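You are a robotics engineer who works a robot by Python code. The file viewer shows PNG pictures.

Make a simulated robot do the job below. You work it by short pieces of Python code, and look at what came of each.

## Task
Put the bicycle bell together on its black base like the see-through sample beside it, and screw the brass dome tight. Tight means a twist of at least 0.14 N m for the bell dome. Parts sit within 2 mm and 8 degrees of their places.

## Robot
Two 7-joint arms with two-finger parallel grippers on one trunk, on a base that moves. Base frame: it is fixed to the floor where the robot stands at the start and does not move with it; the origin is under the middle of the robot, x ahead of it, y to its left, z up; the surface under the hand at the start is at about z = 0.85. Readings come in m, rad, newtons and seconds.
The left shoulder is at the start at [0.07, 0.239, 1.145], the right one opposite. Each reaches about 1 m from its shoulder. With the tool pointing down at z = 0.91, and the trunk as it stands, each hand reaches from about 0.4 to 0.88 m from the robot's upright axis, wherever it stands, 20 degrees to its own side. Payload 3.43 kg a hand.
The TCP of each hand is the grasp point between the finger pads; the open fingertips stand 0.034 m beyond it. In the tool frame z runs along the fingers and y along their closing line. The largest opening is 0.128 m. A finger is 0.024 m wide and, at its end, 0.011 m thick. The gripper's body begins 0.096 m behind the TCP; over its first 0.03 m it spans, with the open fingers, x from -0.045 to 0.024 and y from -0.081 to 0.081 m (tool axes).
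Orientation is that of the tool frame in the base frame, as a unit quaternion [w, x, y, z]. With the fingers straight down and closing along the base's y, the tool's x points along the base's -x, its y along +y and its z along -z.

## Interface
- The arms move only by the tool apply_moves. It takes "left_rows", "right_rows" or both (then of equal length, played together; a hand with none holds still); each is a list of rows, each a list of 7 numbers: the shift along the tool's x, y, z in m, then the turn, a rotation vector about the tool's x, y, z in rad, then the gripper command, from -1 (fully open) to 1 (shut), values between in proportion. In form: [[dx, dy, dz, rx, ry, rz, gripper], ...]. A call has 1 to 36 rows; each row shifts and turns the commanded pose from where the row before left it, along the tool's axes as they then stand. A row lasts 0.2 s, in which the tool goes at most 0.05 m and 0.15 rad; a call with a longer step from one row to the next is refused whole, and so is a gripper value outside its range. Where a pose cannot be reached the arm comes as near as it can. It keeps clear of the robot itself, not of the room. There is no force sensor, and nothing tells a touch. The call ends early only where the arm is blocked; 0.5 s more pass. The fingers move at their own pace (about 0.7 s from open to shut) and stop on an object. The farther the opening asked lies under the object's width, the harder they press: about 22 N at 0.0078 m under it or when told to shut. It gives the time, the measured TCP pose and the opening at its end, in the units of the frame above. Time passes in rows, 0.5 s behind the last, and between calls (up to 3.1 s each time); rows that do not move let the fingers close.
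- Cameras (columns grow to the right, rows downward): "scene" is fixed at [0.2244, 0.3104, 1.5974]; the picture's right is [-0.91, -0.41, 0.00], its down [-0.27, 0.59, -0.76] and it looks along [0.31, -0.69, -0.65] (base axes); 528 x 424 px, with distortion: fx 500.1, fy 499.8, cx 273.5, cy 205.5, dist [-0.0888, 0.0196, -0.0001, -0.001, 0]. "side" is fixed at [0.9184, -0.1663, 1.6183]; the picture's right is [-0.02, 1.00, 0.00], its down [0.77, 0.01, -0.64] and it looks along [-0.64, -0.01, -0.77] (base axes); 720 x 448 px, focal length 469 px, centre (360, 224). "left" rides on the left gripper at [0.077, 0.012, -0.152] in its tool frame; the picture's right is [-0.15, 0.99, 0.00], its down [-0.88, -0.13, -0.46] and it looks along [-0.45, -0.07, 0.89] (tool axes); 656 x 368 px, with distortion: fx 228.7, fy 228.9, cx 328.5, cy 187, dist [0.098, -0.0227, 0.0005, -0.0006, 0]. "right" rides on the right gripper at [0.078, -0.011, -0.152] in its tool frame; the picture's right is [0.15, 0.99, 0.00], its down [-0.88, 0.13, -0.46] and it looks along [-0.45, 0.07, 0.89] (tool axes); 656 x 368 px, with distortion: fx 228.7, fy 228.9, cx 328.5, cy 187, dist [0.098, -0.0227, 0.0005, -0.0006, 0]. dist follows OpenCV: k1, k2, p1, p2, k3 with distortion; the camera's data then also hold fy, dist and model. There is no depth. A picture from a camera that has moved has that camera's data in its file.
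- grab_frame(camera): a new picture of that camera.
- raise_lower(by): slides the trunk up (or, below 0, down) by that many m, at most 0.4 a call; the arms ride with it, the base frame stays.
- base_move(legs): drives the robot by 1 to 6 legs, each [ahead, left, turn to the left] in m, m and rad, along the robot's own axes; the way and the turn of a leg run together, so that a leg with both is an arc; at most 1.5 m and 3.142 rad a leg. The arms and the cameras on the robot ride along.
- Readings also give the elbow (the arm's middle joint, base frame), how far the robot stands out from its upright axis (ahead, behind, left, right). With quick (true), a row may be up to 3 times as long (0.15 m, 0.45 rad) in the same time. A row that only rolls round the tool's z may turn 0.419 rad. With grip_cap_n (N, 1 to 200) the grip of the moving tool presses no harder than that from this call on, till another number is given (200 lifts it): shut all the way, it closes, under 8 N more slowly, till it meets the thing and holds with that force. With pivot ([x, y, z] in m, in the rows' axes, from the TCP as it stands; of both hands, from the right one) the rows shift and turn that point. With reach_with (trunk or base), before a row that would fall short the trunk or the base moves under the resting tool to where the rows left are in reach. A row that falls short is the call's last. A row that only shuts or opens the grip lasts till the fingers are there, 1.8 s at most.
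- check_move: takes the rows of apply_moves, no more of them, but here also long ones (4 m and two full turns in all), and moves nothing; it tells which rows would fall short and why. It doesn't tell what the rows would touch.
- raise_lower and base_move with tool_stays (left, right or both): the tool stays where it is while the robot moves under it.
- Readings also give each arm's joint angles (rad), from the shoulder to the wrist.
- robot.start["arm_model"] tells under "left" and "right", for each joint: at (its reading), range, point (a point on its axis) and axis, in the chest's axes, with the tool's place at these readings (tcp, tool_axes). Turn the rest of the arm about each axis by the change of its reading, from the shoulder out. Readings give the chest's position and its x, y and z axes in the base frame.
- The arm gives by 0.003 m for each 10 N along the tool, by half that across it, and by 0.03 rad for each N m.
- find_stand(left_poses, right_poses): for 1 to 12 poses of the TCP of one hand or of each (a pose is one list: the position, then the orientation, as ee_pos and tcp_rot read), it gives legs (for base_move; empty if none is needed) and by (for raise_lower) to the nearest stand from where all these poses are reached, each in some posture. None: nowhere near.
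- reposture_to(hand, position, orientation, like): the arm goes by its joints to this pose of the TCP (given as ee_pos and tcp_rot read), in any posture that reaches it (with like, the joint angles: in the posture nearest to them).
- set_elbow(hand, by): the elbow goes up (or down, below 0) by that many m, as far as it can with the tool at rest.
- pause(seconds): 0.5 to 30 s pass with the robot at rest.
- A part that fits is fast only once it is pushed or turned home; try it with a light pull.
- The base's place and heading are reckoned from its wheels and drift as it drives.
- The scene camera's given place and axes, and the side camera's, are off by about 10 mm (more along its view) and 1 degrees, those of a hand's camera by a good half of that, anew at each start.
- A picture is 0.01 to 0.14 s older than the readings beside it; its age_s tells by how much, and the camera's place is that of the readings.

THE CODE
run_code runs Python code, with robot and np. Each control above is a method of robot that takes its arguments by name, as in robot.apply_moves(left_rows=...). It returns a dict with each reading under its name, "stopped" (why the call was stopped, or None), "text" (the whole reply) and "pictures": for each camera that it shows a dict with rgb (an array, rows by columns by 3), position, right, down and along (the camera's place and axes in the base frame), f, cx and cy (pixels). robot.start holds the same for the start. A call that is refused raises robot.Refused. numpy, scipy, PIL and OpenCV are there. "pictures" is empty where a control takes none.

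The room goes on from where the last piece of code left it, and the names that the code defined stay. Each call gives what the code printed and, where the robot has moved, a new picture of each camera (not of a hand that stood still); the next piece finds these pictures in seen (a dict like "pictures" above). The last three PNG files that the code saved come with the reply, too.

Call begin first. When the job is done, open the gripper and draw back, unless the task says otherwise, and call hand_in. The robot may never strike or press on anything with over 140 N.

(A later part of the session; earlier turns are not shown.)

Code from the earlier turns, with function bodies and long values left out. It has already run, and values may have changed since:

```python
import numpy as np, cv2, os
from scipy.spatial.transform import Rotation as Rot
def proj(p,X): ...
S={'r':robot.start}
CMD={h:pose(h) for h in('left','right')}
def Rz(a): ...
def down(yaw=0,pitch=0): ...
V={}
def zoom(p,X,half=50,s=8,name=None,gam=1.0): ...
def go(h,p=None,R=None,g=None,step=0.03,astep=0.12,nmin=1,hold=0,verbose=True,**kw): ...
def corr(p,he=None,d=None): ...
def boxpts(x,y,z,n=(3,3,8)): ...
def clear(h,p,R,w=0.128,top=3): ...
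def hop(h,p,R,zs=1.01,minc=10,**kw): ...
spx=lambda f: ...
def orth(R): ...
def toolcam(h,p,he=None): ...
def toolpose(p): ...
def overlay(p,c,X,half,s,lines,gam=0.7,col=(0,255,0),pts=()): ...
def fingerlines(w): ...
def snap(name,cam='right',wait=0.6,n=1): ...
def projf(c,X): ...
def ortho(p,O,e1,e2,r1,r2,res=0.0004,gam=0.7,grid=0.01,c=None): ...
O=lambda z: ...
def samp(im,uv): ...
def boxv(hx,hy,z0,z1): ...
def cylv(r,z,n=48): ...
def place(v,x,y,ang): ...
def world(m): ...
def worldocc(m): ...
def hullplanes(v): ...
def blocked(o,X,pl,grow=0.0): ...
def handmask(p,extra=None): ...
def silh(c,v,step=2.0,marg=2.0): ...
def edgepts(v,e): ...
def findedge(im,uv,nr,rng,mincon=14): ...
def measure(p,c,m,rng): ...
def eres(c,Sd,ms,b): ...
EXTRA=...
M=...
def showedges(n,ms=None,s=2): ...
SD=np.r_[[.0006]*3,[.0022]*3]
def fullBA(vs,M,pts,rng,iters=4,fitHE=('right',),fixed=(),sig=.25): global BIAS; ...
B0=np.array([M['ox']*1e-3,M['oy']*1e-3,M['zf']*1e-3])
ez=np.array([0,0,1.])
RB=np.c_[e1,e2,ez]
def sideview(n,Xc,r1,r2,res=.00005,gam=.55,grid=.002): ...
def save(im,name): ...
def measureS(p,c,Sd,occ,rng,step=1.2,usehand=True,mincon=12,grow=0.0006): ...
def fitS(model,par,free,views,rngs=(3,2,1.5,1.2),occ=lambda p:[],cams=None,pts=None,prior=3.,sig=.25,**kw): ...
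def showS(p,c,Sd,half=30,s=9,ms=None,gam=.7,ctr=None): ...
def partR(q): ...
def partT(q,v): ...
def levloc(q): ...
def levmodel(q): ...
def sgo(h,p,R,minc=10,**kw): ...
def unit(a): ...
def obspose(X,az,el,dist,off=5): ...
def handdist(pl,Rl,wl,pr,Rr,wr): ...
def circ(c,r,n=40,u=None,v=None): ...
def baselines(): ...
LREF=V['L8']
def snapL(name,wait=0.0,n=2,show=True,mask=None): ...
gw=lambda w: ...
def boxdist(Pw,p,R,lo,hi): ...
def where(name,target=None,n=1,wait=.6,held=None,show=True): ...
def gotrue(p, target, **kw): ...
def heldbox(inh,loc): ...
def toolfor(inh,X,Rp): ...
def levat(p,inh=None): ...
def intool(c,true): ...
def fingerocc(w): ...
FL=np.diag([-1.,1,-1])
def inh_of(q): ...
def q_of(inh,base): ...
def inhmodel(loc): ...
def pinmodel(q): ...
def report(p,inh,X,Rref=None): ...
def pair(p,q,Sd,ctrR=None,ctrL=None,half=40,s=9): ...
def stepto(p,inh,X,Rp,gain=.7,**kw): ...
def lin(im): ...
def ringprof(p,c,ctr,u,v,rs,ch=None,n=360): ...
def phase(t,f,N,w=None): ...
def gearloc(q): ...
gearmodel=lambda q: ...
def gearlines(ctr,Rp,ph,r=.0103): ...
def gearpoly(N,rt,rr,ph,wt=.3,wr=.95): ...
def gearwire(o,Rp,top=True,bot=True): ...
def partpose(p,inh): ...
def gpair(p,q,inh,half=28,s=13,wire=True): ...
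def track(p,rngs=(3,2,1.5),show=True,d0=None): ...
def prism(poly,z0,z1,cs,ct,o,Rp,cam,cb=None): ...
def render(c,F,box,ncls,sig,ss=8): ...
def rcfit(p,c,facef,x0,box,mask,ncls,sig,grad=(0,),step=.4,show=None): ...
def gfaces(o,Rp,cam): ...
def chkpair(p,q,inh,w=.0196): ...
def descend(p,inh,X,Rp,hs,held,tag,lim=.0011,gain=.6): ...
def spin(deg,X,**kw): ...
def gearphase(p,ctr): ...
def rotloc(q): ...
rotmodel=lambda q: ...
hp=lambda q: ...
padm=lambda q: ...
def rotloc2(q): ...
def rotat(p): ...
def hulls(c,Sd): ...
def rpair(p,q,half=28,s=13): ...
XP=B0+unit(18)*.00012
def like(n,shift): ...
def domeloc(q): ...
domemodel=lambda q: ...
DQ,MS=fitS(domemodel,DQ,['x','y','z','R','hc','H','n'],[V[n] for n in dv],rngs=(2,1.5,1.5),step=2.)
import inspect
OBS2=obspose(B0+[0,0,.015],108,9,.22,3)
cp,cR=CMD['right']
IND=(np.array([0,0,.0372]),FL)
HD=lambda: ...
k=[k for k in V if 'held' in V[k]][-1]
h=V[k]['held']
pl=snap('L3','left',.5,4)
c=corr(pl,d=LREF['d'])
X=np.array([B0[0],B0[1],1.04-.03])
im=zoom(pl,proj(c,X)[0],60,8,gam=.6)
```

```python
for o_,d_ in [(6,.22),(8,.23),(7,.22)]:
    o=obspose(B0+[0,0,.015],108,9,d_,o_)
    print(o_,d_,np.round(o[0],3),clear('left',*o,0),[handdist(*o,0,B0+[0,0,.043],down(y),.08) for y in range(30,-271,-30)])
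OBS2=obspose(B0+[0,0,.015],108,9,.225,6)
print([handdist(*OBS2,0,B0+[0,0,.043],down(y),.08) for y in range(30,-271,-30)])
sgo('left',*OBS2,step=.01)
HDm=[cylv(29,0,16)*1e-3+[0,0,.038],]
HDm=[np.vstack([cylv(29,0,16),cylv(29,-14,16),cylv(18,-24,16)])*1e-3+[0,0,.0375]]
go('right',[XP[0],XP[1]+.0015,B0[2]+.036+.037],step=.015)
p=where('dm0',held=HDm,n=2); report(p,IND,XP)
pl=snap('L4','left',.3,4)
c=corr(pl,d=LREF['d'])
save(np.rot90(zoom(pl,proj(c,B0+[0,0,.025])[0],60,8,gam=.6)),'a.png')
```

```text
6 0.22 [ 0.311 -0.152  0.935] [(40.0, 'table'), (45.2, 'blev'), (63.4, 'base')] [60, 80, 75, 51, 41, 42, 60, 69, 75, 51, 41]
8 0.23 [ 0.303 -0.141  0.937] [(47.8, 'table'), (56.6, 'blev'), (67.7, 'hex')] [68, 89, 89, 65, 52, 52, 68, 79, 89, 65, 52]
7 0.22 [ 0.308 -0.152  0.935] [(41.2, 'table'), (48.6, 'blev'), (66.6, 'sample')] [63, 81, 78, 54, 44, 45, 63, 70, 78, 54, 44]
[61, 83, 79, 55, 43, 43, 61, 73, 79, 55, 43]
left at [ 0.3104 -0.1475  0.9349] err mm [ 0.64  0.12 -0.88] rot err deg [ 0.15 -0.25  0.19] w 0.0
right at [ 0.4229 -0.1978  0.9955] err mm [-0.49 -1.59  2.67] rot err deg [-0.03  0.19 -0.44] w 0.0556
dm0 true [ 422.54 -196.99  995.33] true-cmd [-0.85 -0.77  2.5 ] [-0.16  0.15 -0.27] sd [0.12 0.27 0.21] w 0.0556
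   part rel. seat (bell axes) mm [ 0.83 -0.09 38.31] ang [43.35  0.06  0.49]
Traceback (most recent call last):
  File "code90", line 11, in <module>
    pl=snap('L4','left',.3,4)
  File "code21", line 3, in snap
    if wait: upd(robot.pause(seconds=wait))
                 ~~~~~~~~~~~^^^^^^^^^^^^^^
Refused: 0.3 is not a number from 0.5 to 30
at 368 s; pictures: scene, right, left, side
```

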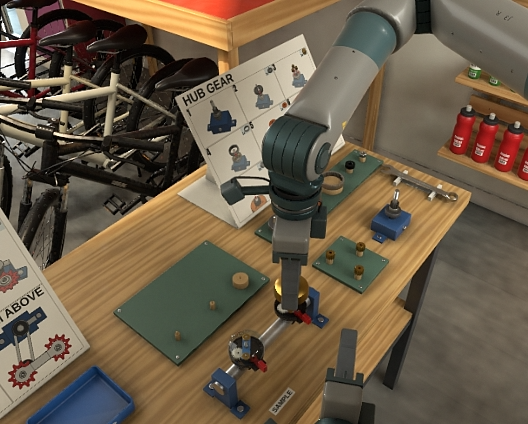

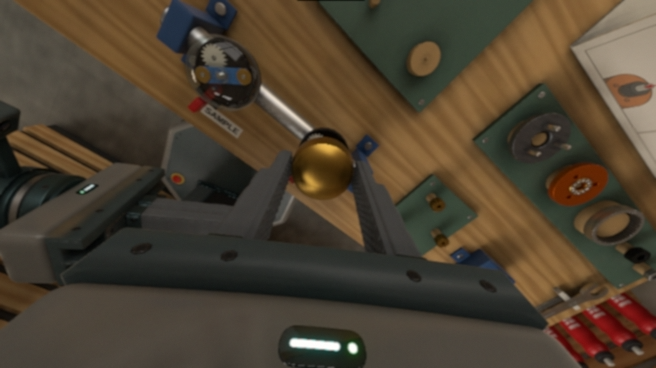

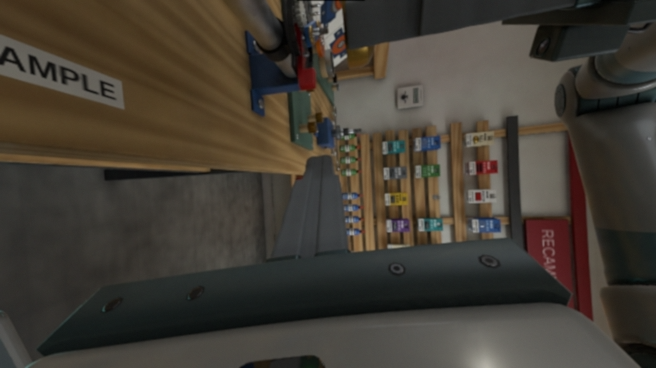

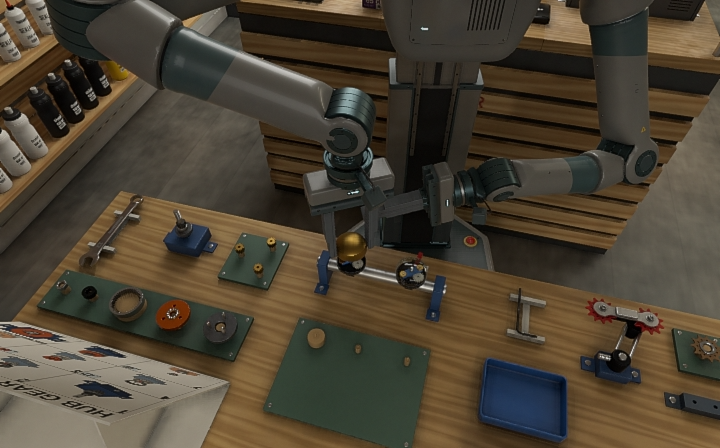

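```python
for o_,d_ in [(0,.23),(-1,.235),(-2,.24)]:
    o=obspose(B0+[0,0,.015],108,9,d_,o_)
    print(o_,d_,np.round(o[0],3),clear('left',*o,0),[handdist(*o,0,B0+[0,0,.043],down(y),.08) for y in range(30,-271,-30)],handdist(*o,0,*CMD['right'],.056))
OBS2=obspose(B0+[0,0,.015],108,9,.235,0)
print(clear('left',*OBS2,0),[handdist(*OBS2,0,B0+[0,0,.043],down(y),.08) for y in range(30,-271,-30)])
sgo('left',*OBS2,step=.01)
pl=snap('L4','left',1.0,4)
c=corr(pl,d=LREF['d'])
save(np.rot90(zoom(pl,proj(c,B0+[0,0,.025])[0],60,8,gam=.6)),'a.png')
```

```text
0 0.23 [ 0.326 -0.146  0.935] [(29.4, 'blev'), (38.5, 'table'), (48.5, 'base')] [42, 66, 67, 44, 25, 25, 42, 66, 67, 44, 25] 56
-1 0.235 [ 0.327 -0.142  0.936] [(28.8, 'blev'), (40.1, 'table'), (47.9, 'base')] [39, 63, 69, 47, 25, 25, 39, 63, 69, 47, 25] 53
-2 0.24 [ 0.328 -0.138  0.936] [(28.1, 'blev'), (41.7, 'table'), (47.3, 'base')] [36, 60, 72, 50, 27, 25, 36, 60, 72, 50, 27] 51
[(32.1, 'blev'), (41.2, 'table'), (51.2, 'base')] [42, 66, 72, 49, 28, 28, 42, 66, 72, 49, 28]
left at [ 0.324  -0.1428  0.9344] err mm [-0.13 -1.01 -1.56] rot err deg [ 0.38 -0.12 -0.14] w 0.0
a.png (960, 960, 3)
at 370 s; pictures: scene, left, side, a.png
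```

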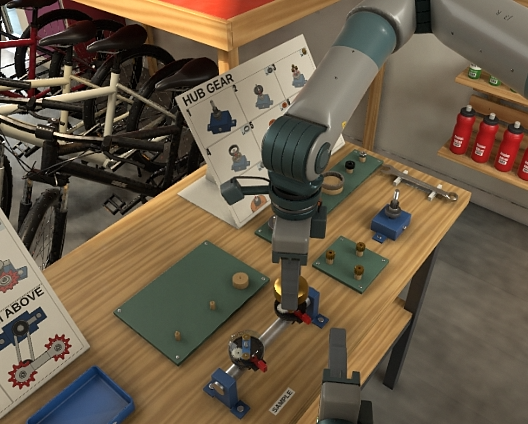

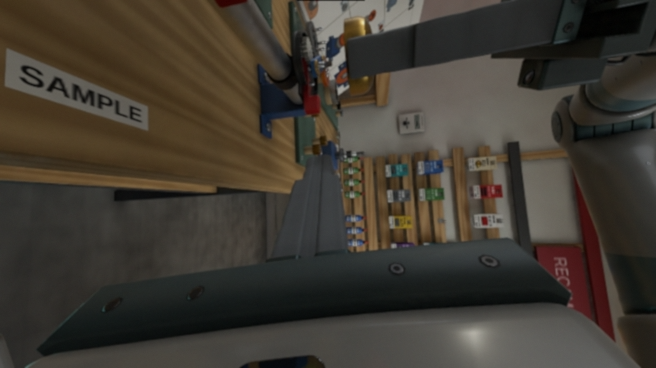

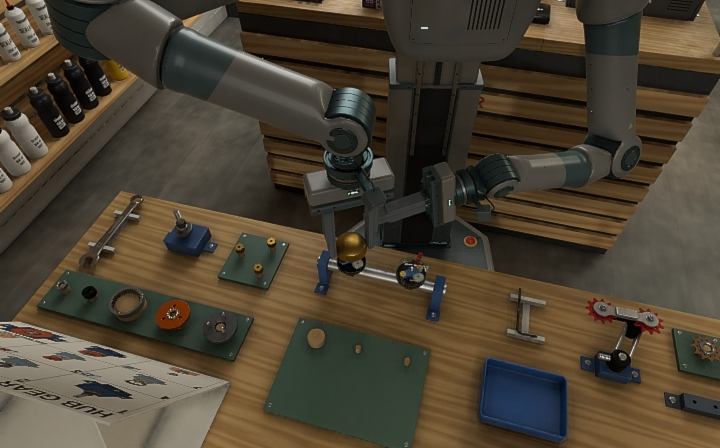

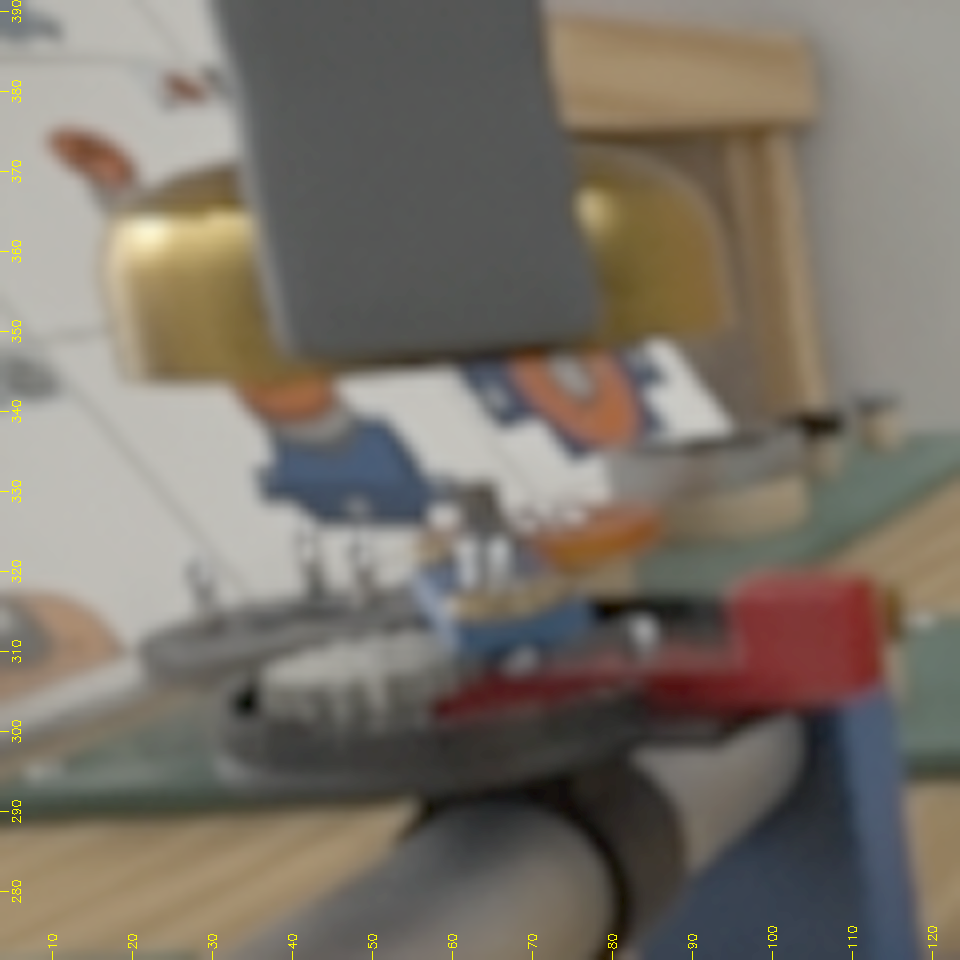

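```python
pl=V['L4']; pl['sd']=SD*8; pl['skip']=('edge',)
c0=corr(pl,d=LREF['d'])
EXTRA['rh']=boxpts((B0[0]-.04,B0[0]+.04),(B0[1]-.05,B0[1]+.05),(B0[2]+.004,B0[2]+.2),(2,2,2)) if False else EXTRA.get('rh',None)
EXTRA.pop('rh',None)
print({k:np.shape(v) for k,v in EXTRA.items()}, M)
track(pl,(5,3,2,1.5),True,d0=LREF['d'])
c=corr(pl)
big=cv2.resize((255*(pl['rgb']/255.)**.6).astype(np.uint8)[0:180,200:420],None,fx=5,fy=5,interpolation=cv2.INTER_CUBIC)
for L in hulls(c,world(M)):
    q=(L-[200,0]+.5)*5-.5; cv2.polylines(big,[np.round(q*16).astype(np.int32)],False,(0,255,0),1,cv2.LINE_AA,4)
save(np.rot90(big),'a.png')
lat=-unit(18)
im=ortho(pl,B0,lat,ez,(-.045,.045),(-.012,.07),res=.0001,gam=.6,c=c)
for x in (-28,-2.4,0,2.4,28): cv2.line(im,(int((x+45)*10),20),(int((x+45)*10),800),(0,255,0),1)
save(im,'b.png')
```

```text
{'puck': (4,), 'p1': (4,), 'p2': (4,), 'blev': (4,)} {'ox': np.float64(423.2736882111965), 'oy': np.float64(-197.75002884110688), 'th': np.float64(75.73195730199511), 'sa': np.float64(109.89947278149026), 'Ro': np.float64(27.05205423442248), 'zr': np.float64(923.832061536327), 'Rb': np.float64(26.744983096319228), 'zb': np.float64(916.6677653603696), 'thw': np.float64(10.99098763008384), 'ztb': np.float64(917.2493362358274), 'zf': np.float64(919.8256810215839), 'trt': np.float64(33.920151977305935), 'tph': np.float64(78.91897116155567), 'bha': np.float64(8.475873846684937), 'bhn': np.float64(17.513707300792497), 'bz': np.float64(913.3180246495933), 'ba1': np.float64(-51.53076755676474), 'ba2': np.float64(161.67335976115533), 'fha': np.float64(11.901360237766228), 'fhn': np.float64(39.711119561417064), 'fz': np.float64(853.3741888817684), 'fa1': np.float64(-52.03386597362483), 'fa2': np.float64(161.83701700531813), 'zt': np.float64(850.2546756415584), 'lha':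 np.float64(24.984863261420372), 'lhn': np.float64(7.054348095479916), 'la': np.float64(109.90915692457858), 'lm': np.float64(69.91052118042204), 'lth': np.float64(-0.10168233605752963), 'mha': np.float64(119.99032095296482), 'mhn': np.float64(84.8213394878761), 'mz': np.float64(858.0864863209393), 'ma': np.float64(49.91903030655225), 'mm': np.float64(-184.94907152823288), 'mth': np.float64(0.03331675757310302), 'em': np.float64(99.2710519671274), 'eth': np.float64(-0.005669237983473165)}
track n 112 med 0.05 d [-0.21  2.73 -0.86] [ 0.21 -0.06  0.05] sd [0.15 0.21 0.29]
a.png (1100, 900, 3)
b.png (820, 900, 3)
at 370 s; pictures: a.png, b.png
```

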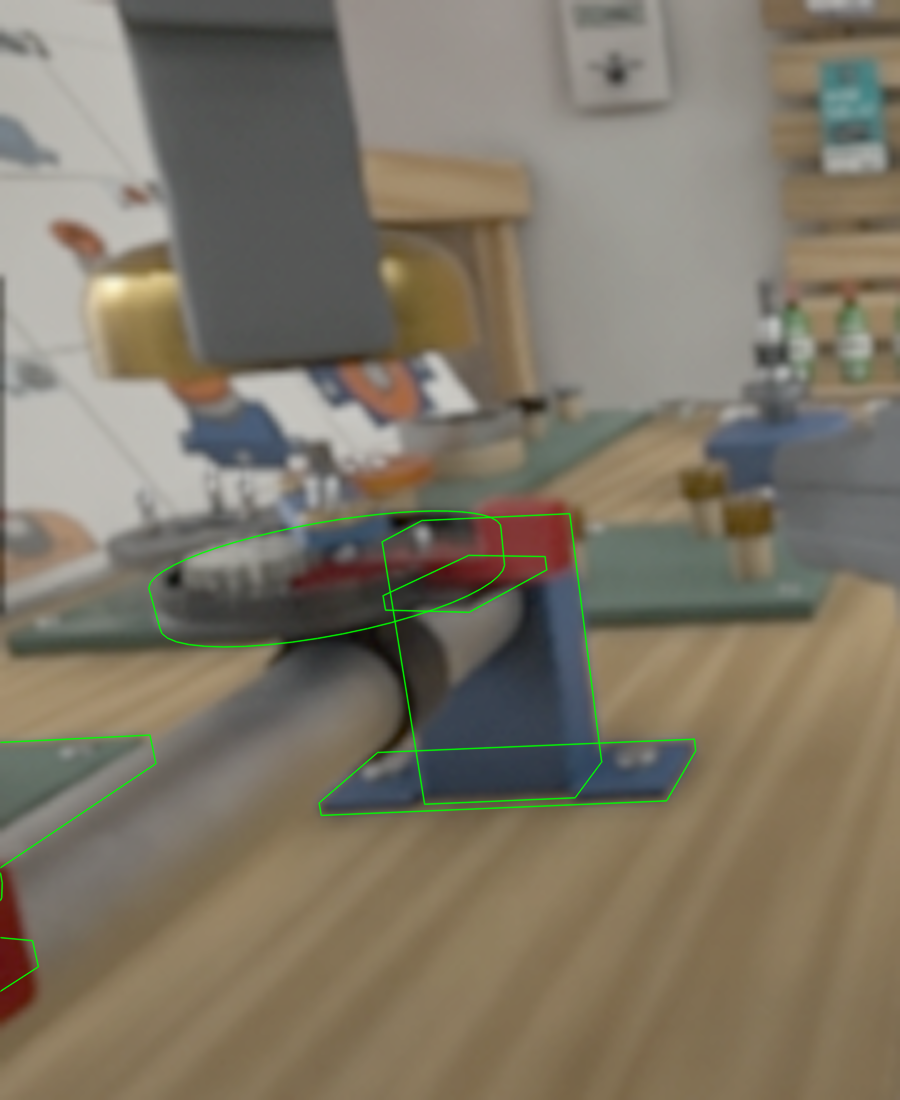

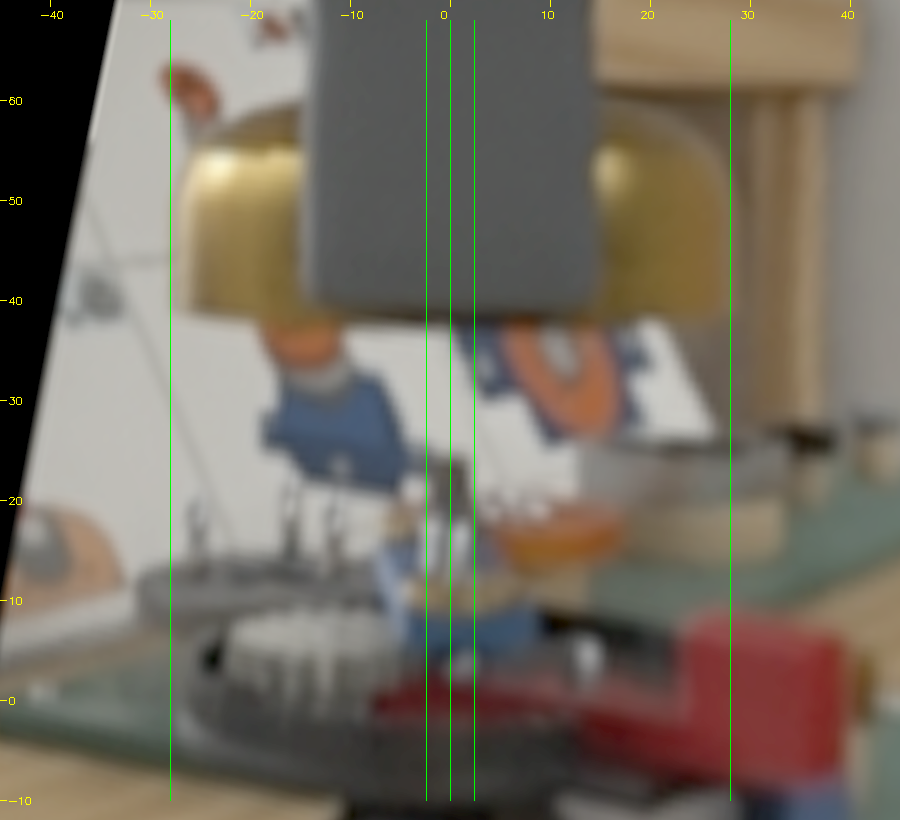

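```python
import matplotlib
```

```text
Traceback (most recent call last):
  File "code93", line 1, in <module>
    import matplotlib
ModuleNotFoundError: No module named 'matplotlib'
at 370 s; pictures: none, as the robot has not moved
```

```python
def prof(pl,c,z0,z1,x0,x1,st=.5):
    xs=np.arange(x0,x1+1e-6,st); zs=np.arange(z0,z1+1e-6,.5)
    Xw=B0+xs[None,:,None]*1e-3*lat+zs[:,None,None]*1e-3*ez
    uv=projf(c,Xw).astype(np.float32)
    im=cv2.remap(pl['rgb'].astype(np.float32),uv[...,0],uv[...,1],cv2.INTER_CUBIC).mean(0)
    return xs,im
for a in [(41,47,-31,-23),(41,47,24,32),(45,55,-18,-11),(45,55,12,19),(20.5,23,-5,5),(15,17.5,-5,5)]:
    xs,im=prof(pl,c,*a); print(a); print('  '.join(f'{x:.1f}:{r:.0f},{g:.0f},{b:.0f}' for x,(r,g,b) in zip(xs,im)))
p=V['dm0']; cr=corr(p)
save(overlay(p,cr,(322,168),45,10,hulls(toolcam('right',p),inhmodel(domeloc)(q_of(IND,DQ)))),'a.png')
```

```text
(41, 47, -31, -23)
-31.0:151,149,141  -30.5:151,149,141  -30.0:151,149,141  -29.5:152,150,142  -29.0:152,149,140  -28.5:147,142,131  -28.0:138,130,114  -27.5:137,125,103  -27.0:142,127,101  -26.5:141,123,93  -26.0:127,108,77  -25.5:110,91,59  -25.0:99,78,47  -24.5:93,72,40  -24.0:91,69,36  -23.5:92,69,34  -23.0:93,70,33
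(41, 47, 24, 32)
24.0:81,56,19  24.5:82,56,20  25.0:82,56,21  25.5:82,56,22  26.0:82,56,24  26.5:83,58,26  27.0:83,59,31  27.5:83,61,35  28.0:80,60,38  28.5:74,57,38  29.0:67,52,35  29.5:63,49,33  30.0:64,49,34  30.5:68,52,35  31.0:72,54,36  31.5:74,55,34  32.0:74,54,32
(45, 55, -18, -11)
-18.0:125,101,49  -17.5:123,99,48  -17.0:119,96,47  -16.5:114,92,46  -16.0:108,89,48  -15.5:103,88,56  -15.0:99,88,66  -14.5:90,84,72  -14.0:75,73,69  -13.5:60,60,59  -13.0:50,51,51  -12.5:46,47,47  -12.0:45,46,46  -11.5:45,46,45  -11.0:44,45,44
(45, 55, 12, 19)
12.0:42,43,42  12.5:42,43,42  13.0:42,43,41  13.5:45,43,40  14.0:51,47,39  14.5:63,56,41  15.0:76,66,43  15.5:87,73,43  16.0:91,74,40  16.5:89,71,34  17.0:84,66,29  17.5:79,61,25  18.0:75,57,22  18.5:72,55,20  19.0:71,53,19
(20.5, 23, -5, 5)
-5.0:59,62,67  -4.5:88,89,92  -4.0:109,109,110  -3.5:114,112,112  -3.0:109,107,105  -2.5:94,91,89  -2.0:75,72,69  -1.5:58,55,51  -1.0:48,44,40  -0.5:45,42,37  0.0:42,39,34  0.5:40,37,32  1.0:42,38,33  1.5:61,58,53  2.0:95,91,86  2.5:127,123,117  3.0:147,143,137  3.5:149,145,138  4.0:145,141,134  4.5:141,136,130  5.0:141,137,131
(15, 17.5, -5, 5)
-5.0:76,71,65  -4.5:69,64,59  -4.0:64,60,58  -3.5:72,69,68  -3.0:95,94,94  -2.5:121,121,122  -2.0:129,130,130  -1.5:112,113,114  -1.0:88,90,90  -0.5:78,79,79  0.0:92,94,93  0.5:113,115,115  1.0:121,124,124  1.5:106,108,109  2.0:78,79,80  2.5:57,56,57  3.0:52,46,47  3.5:58,47,47  4.0:64,48,46  4.5:71,48,42  5.0:76,47,36
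a.png (900, 900, 3)
at 370 s; pictures: a.png
```

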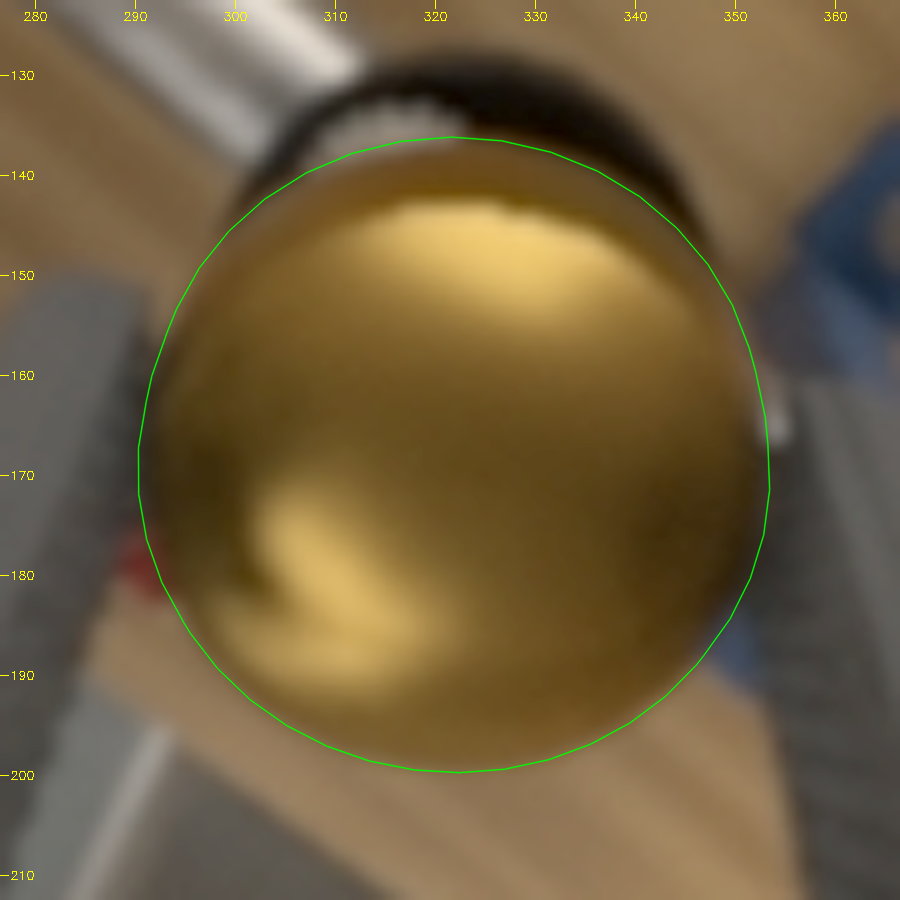

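```python
LREF2=V['L4']
def snapL2(name,wait=0,n=3):
    q=snap(name,'left',wait,n)
    for k in('position','right','down','along','tcp'): q[k]=LREF2[k]
    q['sd']=np.r_[[.0007]*3,[.0012]*3]; q['rel']=True; q['skip']=('edge',)
    track(q,(2.5,1.5),False,d0=LREF2['d']); return q
def sideim(q,res=.000125,z=(-.012,.05),marks=True):
    im=ortho(q,B0,lat,ez,(-.045,.048),z,res=res,gam=.6,c=corr(q))
    return im
p=V['dm0']
RDp=down(-162)@FL.T
print(np.round(Rot.from_matrix(RB.T@RDp).as_euler('ZYX',degrees=True),2))
gotrue(p,toolfor(IND,XP+[0,0,.028],RDp),step=.004)
p=where('dm1',held=HDm,n=2); report(p,IND,XP)
gotrue(p,toolfor(IND,XP+[0,0,.020],RDp),step=.003)
p=where('dm2',held=HDm,n=2); report(p,IND,XP)
q=snapL2('L5'); save(sideim(q),'a.png')
```

```text
[43.35  0.    0.  ]
dm1 true [ 424.04 -197.93  985.21] true-cmd [-0.19 -1.    2.69] [-0.1   0.23 -0.27] sd [0.12 0.25 0.19] w 0.0556
   part rel. seat (bell axes) mm [-0.62 -0.1  28.19] ang [43.35 -0.05 -0.08]
dm2 true [ 423.06 -197.89  977.53] true-cmd [-0.52 -1.17  3.2 ] [ 0.06  0.26 -0.31] sd [0.15 0.26 0.21] w 0.0556
   part rel. seat (bell axes) mm [ 0.28  0.22 20.5 ] ang [43.31  0.02 -0.16]
a.png (496, 744, 3)
at 374 s; pictures: scene, right, side, a.png
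```

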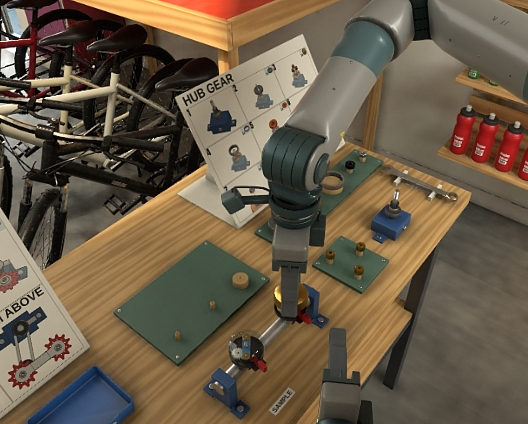

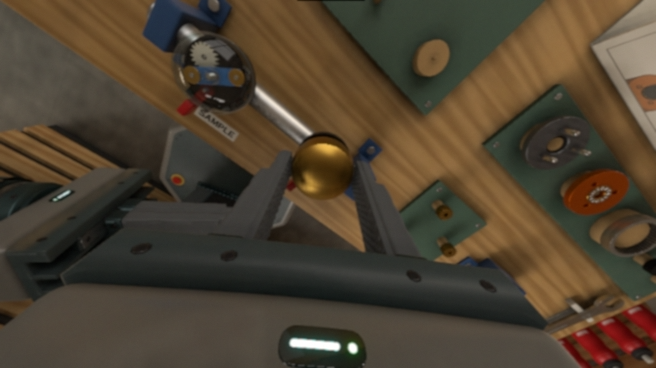

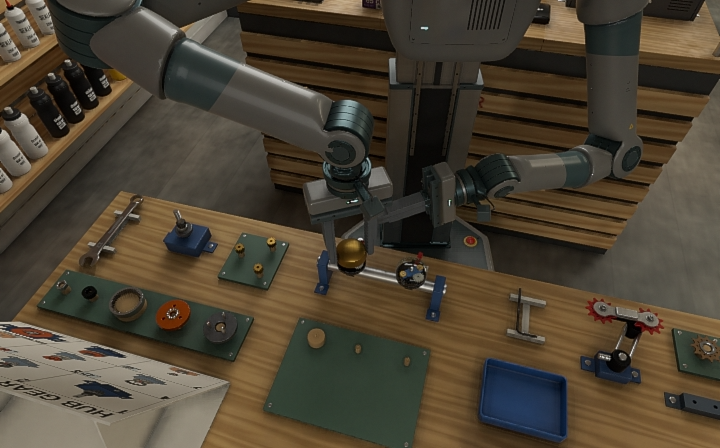

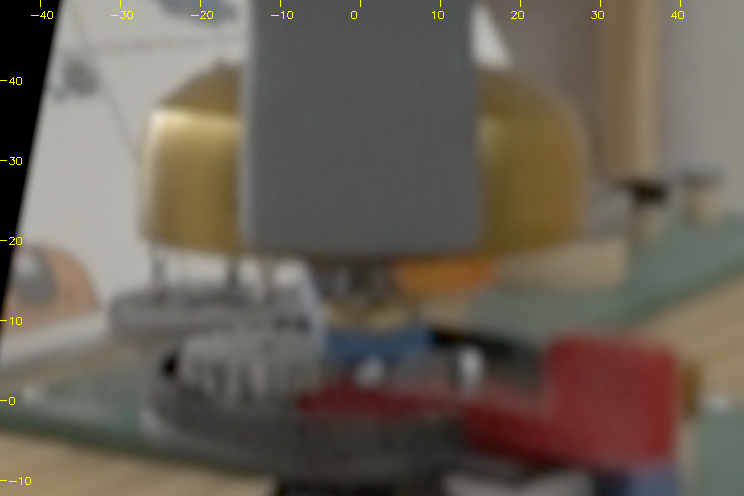

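```python
p=descend(p,IND,XP,RB,[.018,.016,.015,.014,.013,.012,.011,.010,.009],HDm,'dn')
q=snapL2('L6'); save(sideim(q),'a.png')
```

```text
dn0 true [ 423.31 -198.21  974.93] true-cmd [-0.48 -1.53  3.1 ] [ 0.22  0.23 -0.35] sd [0.14 0.21 0.19] w 0.0556
   part rel. seat (bell axes) mm [-0.06  0.29 17.91] ang [43.27  0.1  -0.3 ]
dn1 true [ 423.   -198.2   972.59] true-cmd [-0.84 -1.7   2.66] [ 0.17  0.22 -0.34] sd [0.13 0.2  0.2 ] w 0.0556
   part rel. seat (bell axes) mm [ 0.21  0.45 15.56] ang [43.28  0.09 -0.25]
dn2 true [ 423.37 -196.82  972.67] true-cmd [-0.69 -0.5   3.31] [ 0.09  0.26 -0.3 ] sd [0.14 0.2  0.19] w 0.0556
   part rel. seat (bell axes) mm [ 0.47 -0.9  15.64] ang [43.32  0.03 -0.19]
dn3 true [ 423.7  -197.87  970.75] true-cmd [-0.38 -0.95  3.03] [ 0.11  0.25 -0.31] sd [0.13 0.23 0.19] w 0.0556
   part rel. seat (bell axes) mm [-0.28 -0.11 13.72] ang [43.31  0.05 -0.21]
dn4 true [ 423.56 -198.04  969.72] true-cmd [-0.34 -1.13  2.72] [ 0.11  0.28 -0.29] sd [0.14 0.22 0.2 ] w 0.0556
   part rel. seat (bell axes) mm [-0.22  0.12 12.69] ang [43.33  0.02 -0.21]
dn5 true [ 423.47 -197.97  969.74] true-cmd [-0.34 -1.18  3.44] [ 0.1   0.25 -0.32] sd [0.14 0.22 0.2 ] w 0.0556
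   part rel. seat (bell axes) mm [-0.12  0.08 12.72] ang [43.3   0.04 -0.19]
dn6 true [ 423.57 -197.9   967.63] true-cmd [-0.2  -1.19  3.04] [ 0.1   0.22 -0.31] sd [0.13 0.22 0.21] w 0.0556
   part rel. seat (bell axes) mm [-0.2  -0.03 10.6 ] ang [43.31  0.08 -0.19]
dn7 true [ 423.27 -197.79  966.73] true-cmd [-0.38 -1.11  2.74] [ 0.11  0.23 -0.31] sd [0.13 0.23 0.21] w 0.0555
   part rel. seat (bell axes) mm [ 0.13 -0.    9.7 ] ang [43.31  0.07 -0.19]
dn8 true [ 423.27 -197.74  966.74] true-cmd [-0.45 -1.03  3.46] [ 0.1   0.22 -0.31] sd [0.13 0.24 0.21] w 0.0555
   part rel. seat (bell axes) mm [ 0.14 -0.05  9.72] ang [43.31  0.07 -0.19]
a.png (496, 744, 3)
at 384 s; pictures: scene, right, side, a.png
```

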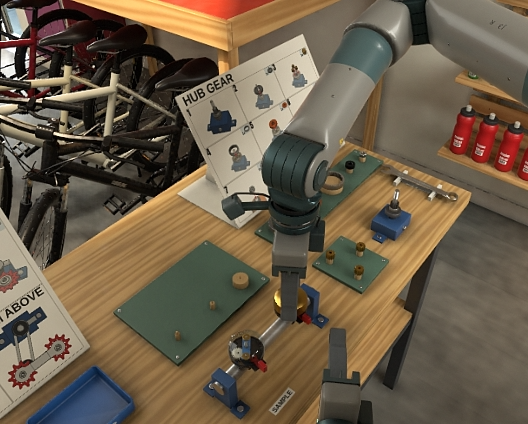

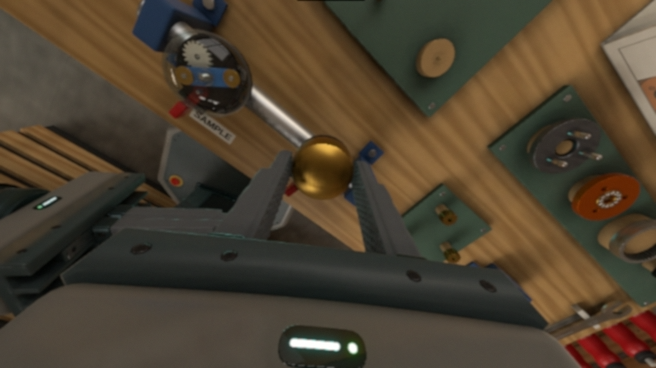

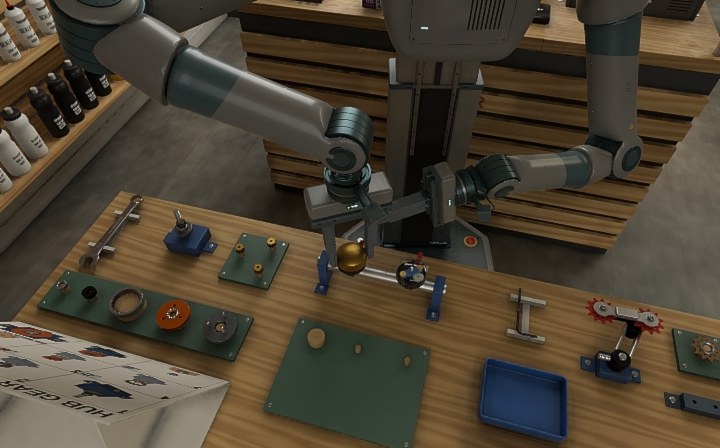

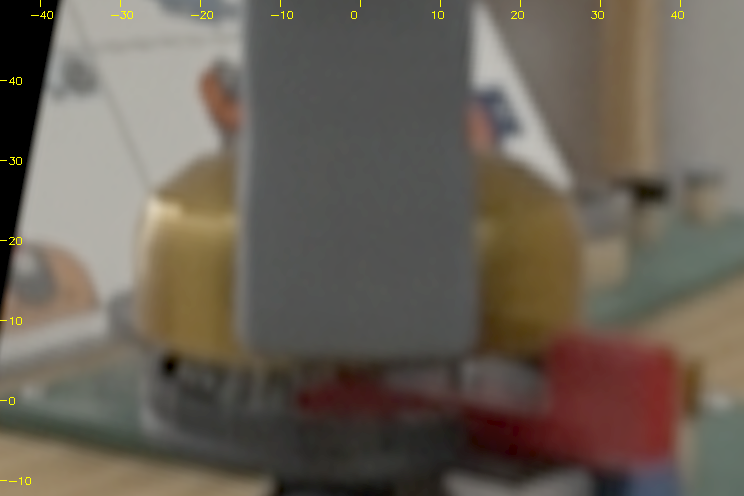

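```python
for i in range(4):
    cp,cR=CMD['right']
    go('right',cp+[0,0,-.001],step=.001,verbose=False)
    p=where(f'do{i}',held=HDm,n=2); report(p,IND,XP)
    if (p['true'][0]-p['cmd'][0])[2]>.0043: print('held up'); break
q=snapL2('L7'); save(np.vstack([sideim(V['L6']),sideim(q)]),'a.png')
```

```text
do0 true [ 423.28 -197.81  966.66] true-cmd [-0.44 -1.09  4.38] [ 0.09  0.29 -0.32] sd [0.12 0.22 0.2 ] w 0.0555
   part rel. seat (bell axes) mm [0.15 0.04 9.64] ang [43.3  0.  -0.2]
held up
a.png (992, 744, 3)
at 385 s; pictures: scene, side, a.png
```

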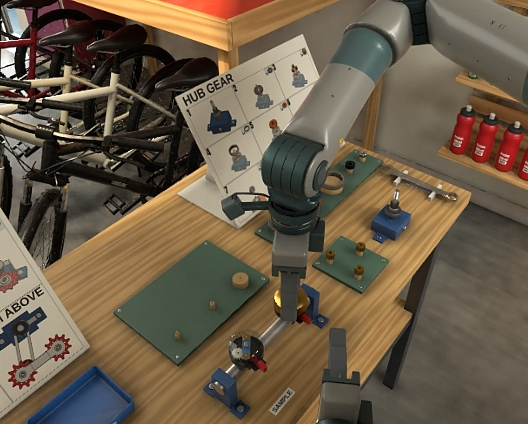

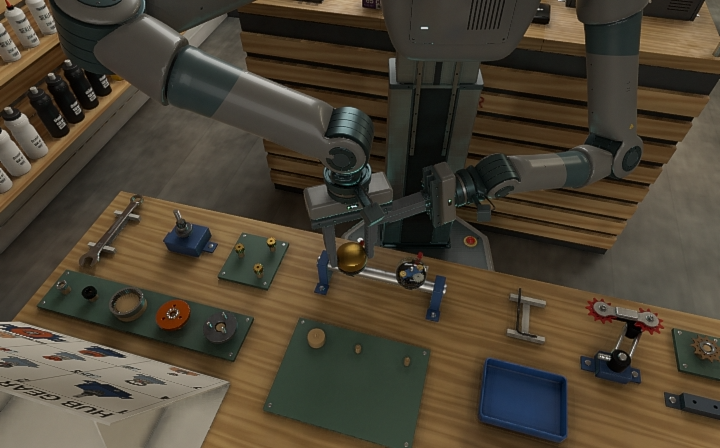

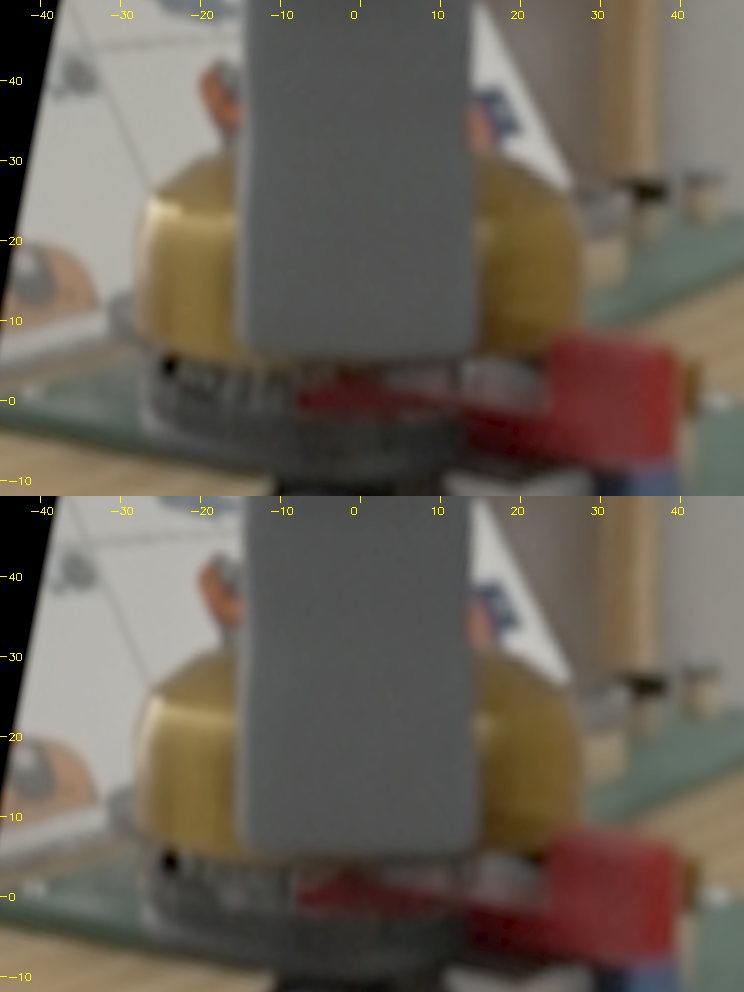

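```python
def roll(deg,dz=0,astep=.12,**kw):
    cp,cR=CMD['right']
    return go('right',cp+[0,0,dz],Rz(deg)@cR,astep=astep,verbose=False,**kw)
roll(-45,dz=-.0004,astep=.1)
p=where('dp0',held=HDm,n=2); report(p,IND,XP)
print(S['r']['right_joint angles'])
q=snapL2('L8'); save(np.vstack([sideim(V['L7']),sideim(q)]),'a.png')
```

```text
dp0 true [ 423.61 -197.46  966.48] true-cmd [-0.11 -0.75  4.59] [-0.14  0.54 -0.05] sd [0.14 0.14 0.2 ] w 0.0555
   part rel. seat (bell axes) mm [ 0.02 -0.1   9.45] ang [-1.43 -0.16  0.35]
[1.653, 0.735, -2.004, 2.159, -1.731, 1.227, 1.908]
a.png (992, 744, 3)
at 388 s; pictures: scene, right, side, a.png
```

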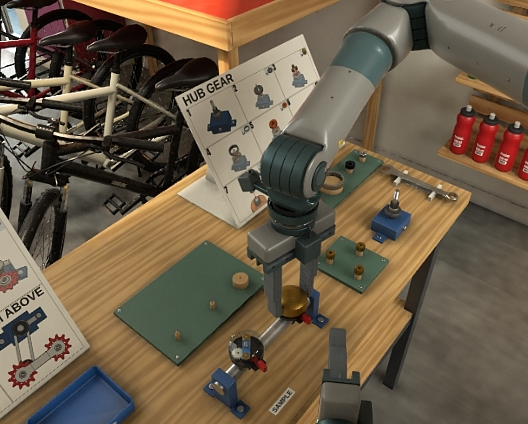

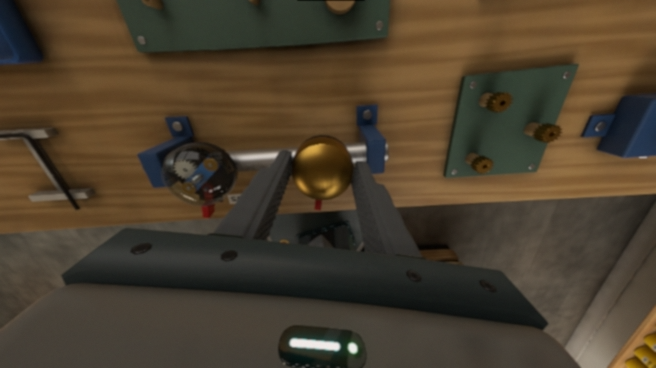

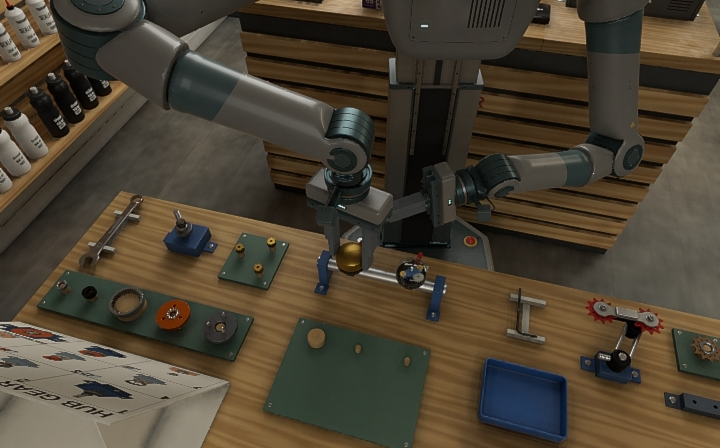

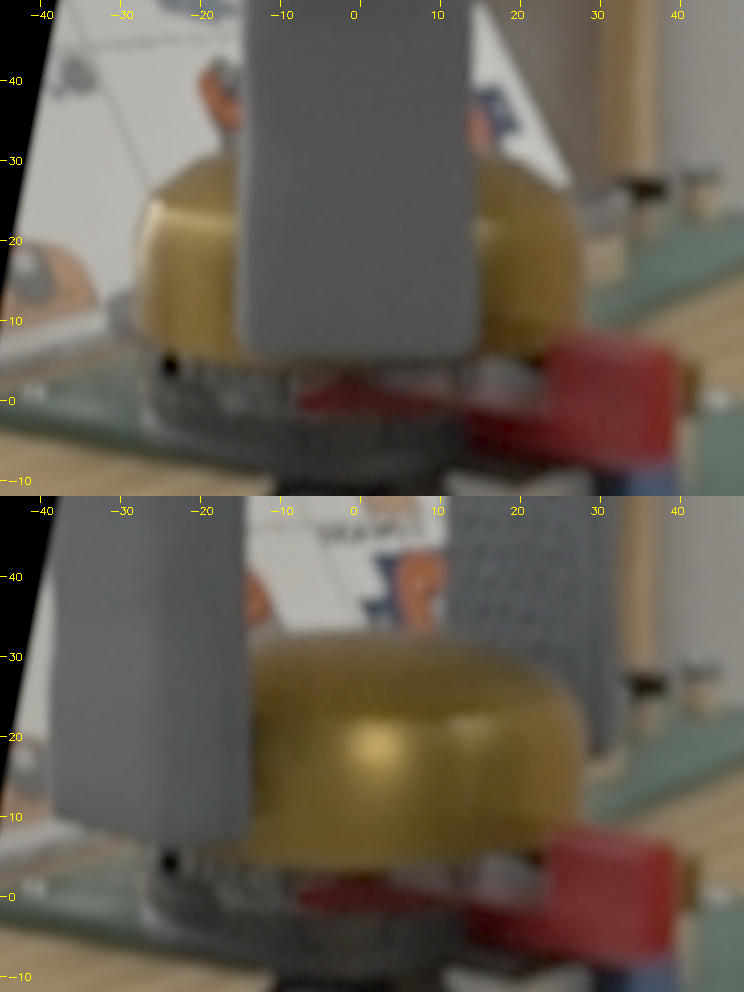

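```python
roll(-45,dz=-.0002,astep=.1)
p=where('dp1',held=HDm,n=2); report(p,IND,XP)
print(S['r']['right_joint angles'])
q=snapL2('L9'); save(np.vstack([sideim(V['L8']),sideim(q)]),'a.png')
```

```text
dp1 true [ 423.61 -197.63  966.18] true-cmd [-0.12 -0.91  4.5 ] [-0.01  0.35 -0.03] sd [0.14 0.13 0.18] w 0.0555
   part rel. seat (bell axes) mm [-0.08  0.04  9.16] ang [-46.41   0.15   0.32]
[1.628, 0.747, -1.958, 2.164, -1.735, 1.264, 2.688]
a.png (992, 744, 3)
at 391 s; pictures: scene, right, side, a.png
```

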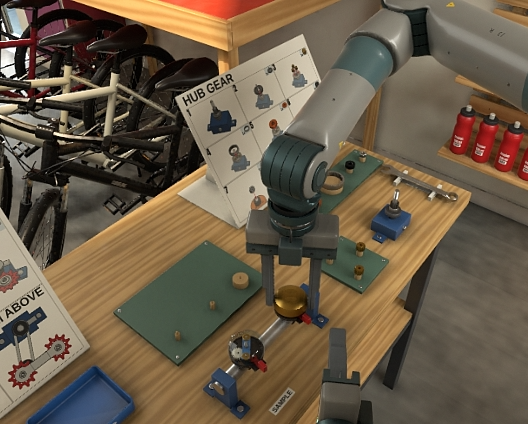

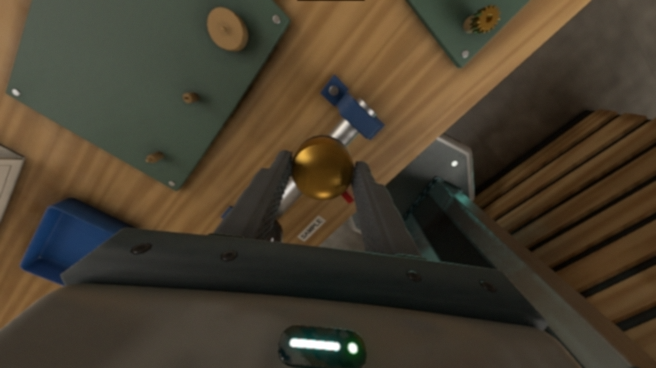

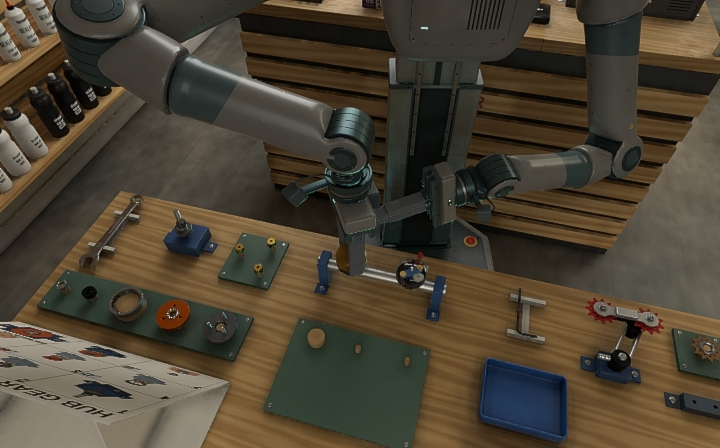

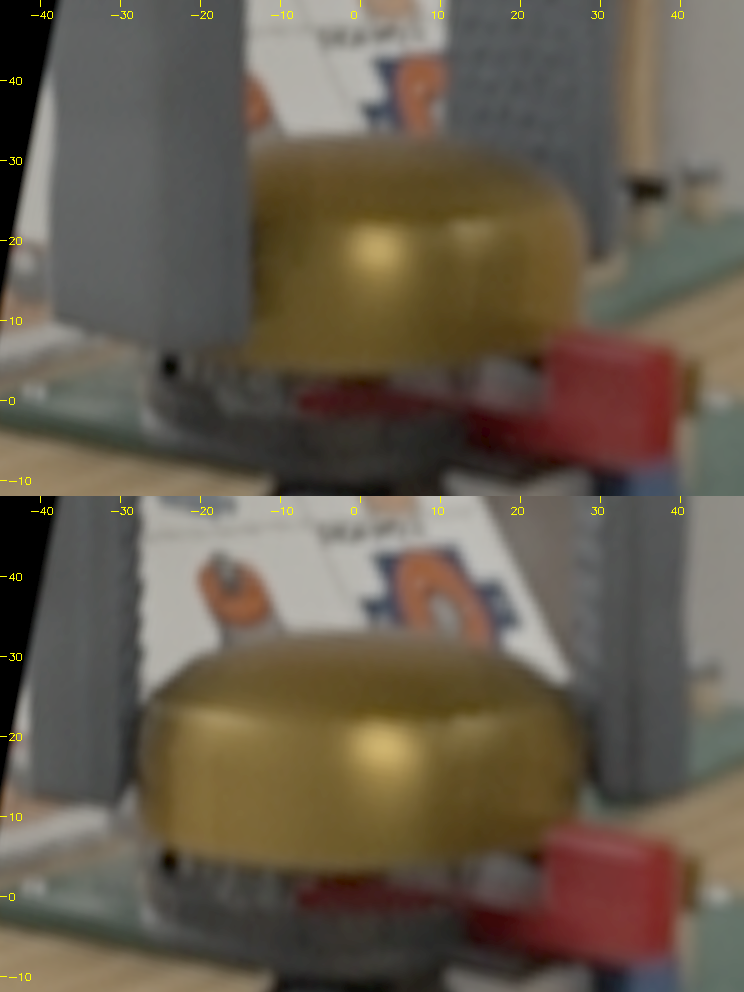

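```python
cp,cR=CMD['right']
go('right',cp+[0,0,.004],step=.001,verbose=False)
p=where('dq0',held=HDm,n=2); report(p,IND,XP)
q=snapL2('L10'); save(np.vstack([sideim(V['L9']),sideim(q)]),'a.png')
```

```text
dq0 true [ 423.7  -197.78  966.35] true-cmd [-0.02 -1.07  0.67] [ 0.14  0.53 -0.03] sd [0.15 0.13 0.18] w 0.0555
   part rel. seat (bell axes) mm [-0.09  0.1   9.33] ang [-46.42  -0.04   0.44]
a.png (992, 744, 3)
at 392 s; pictures: scene, side, a.png
```

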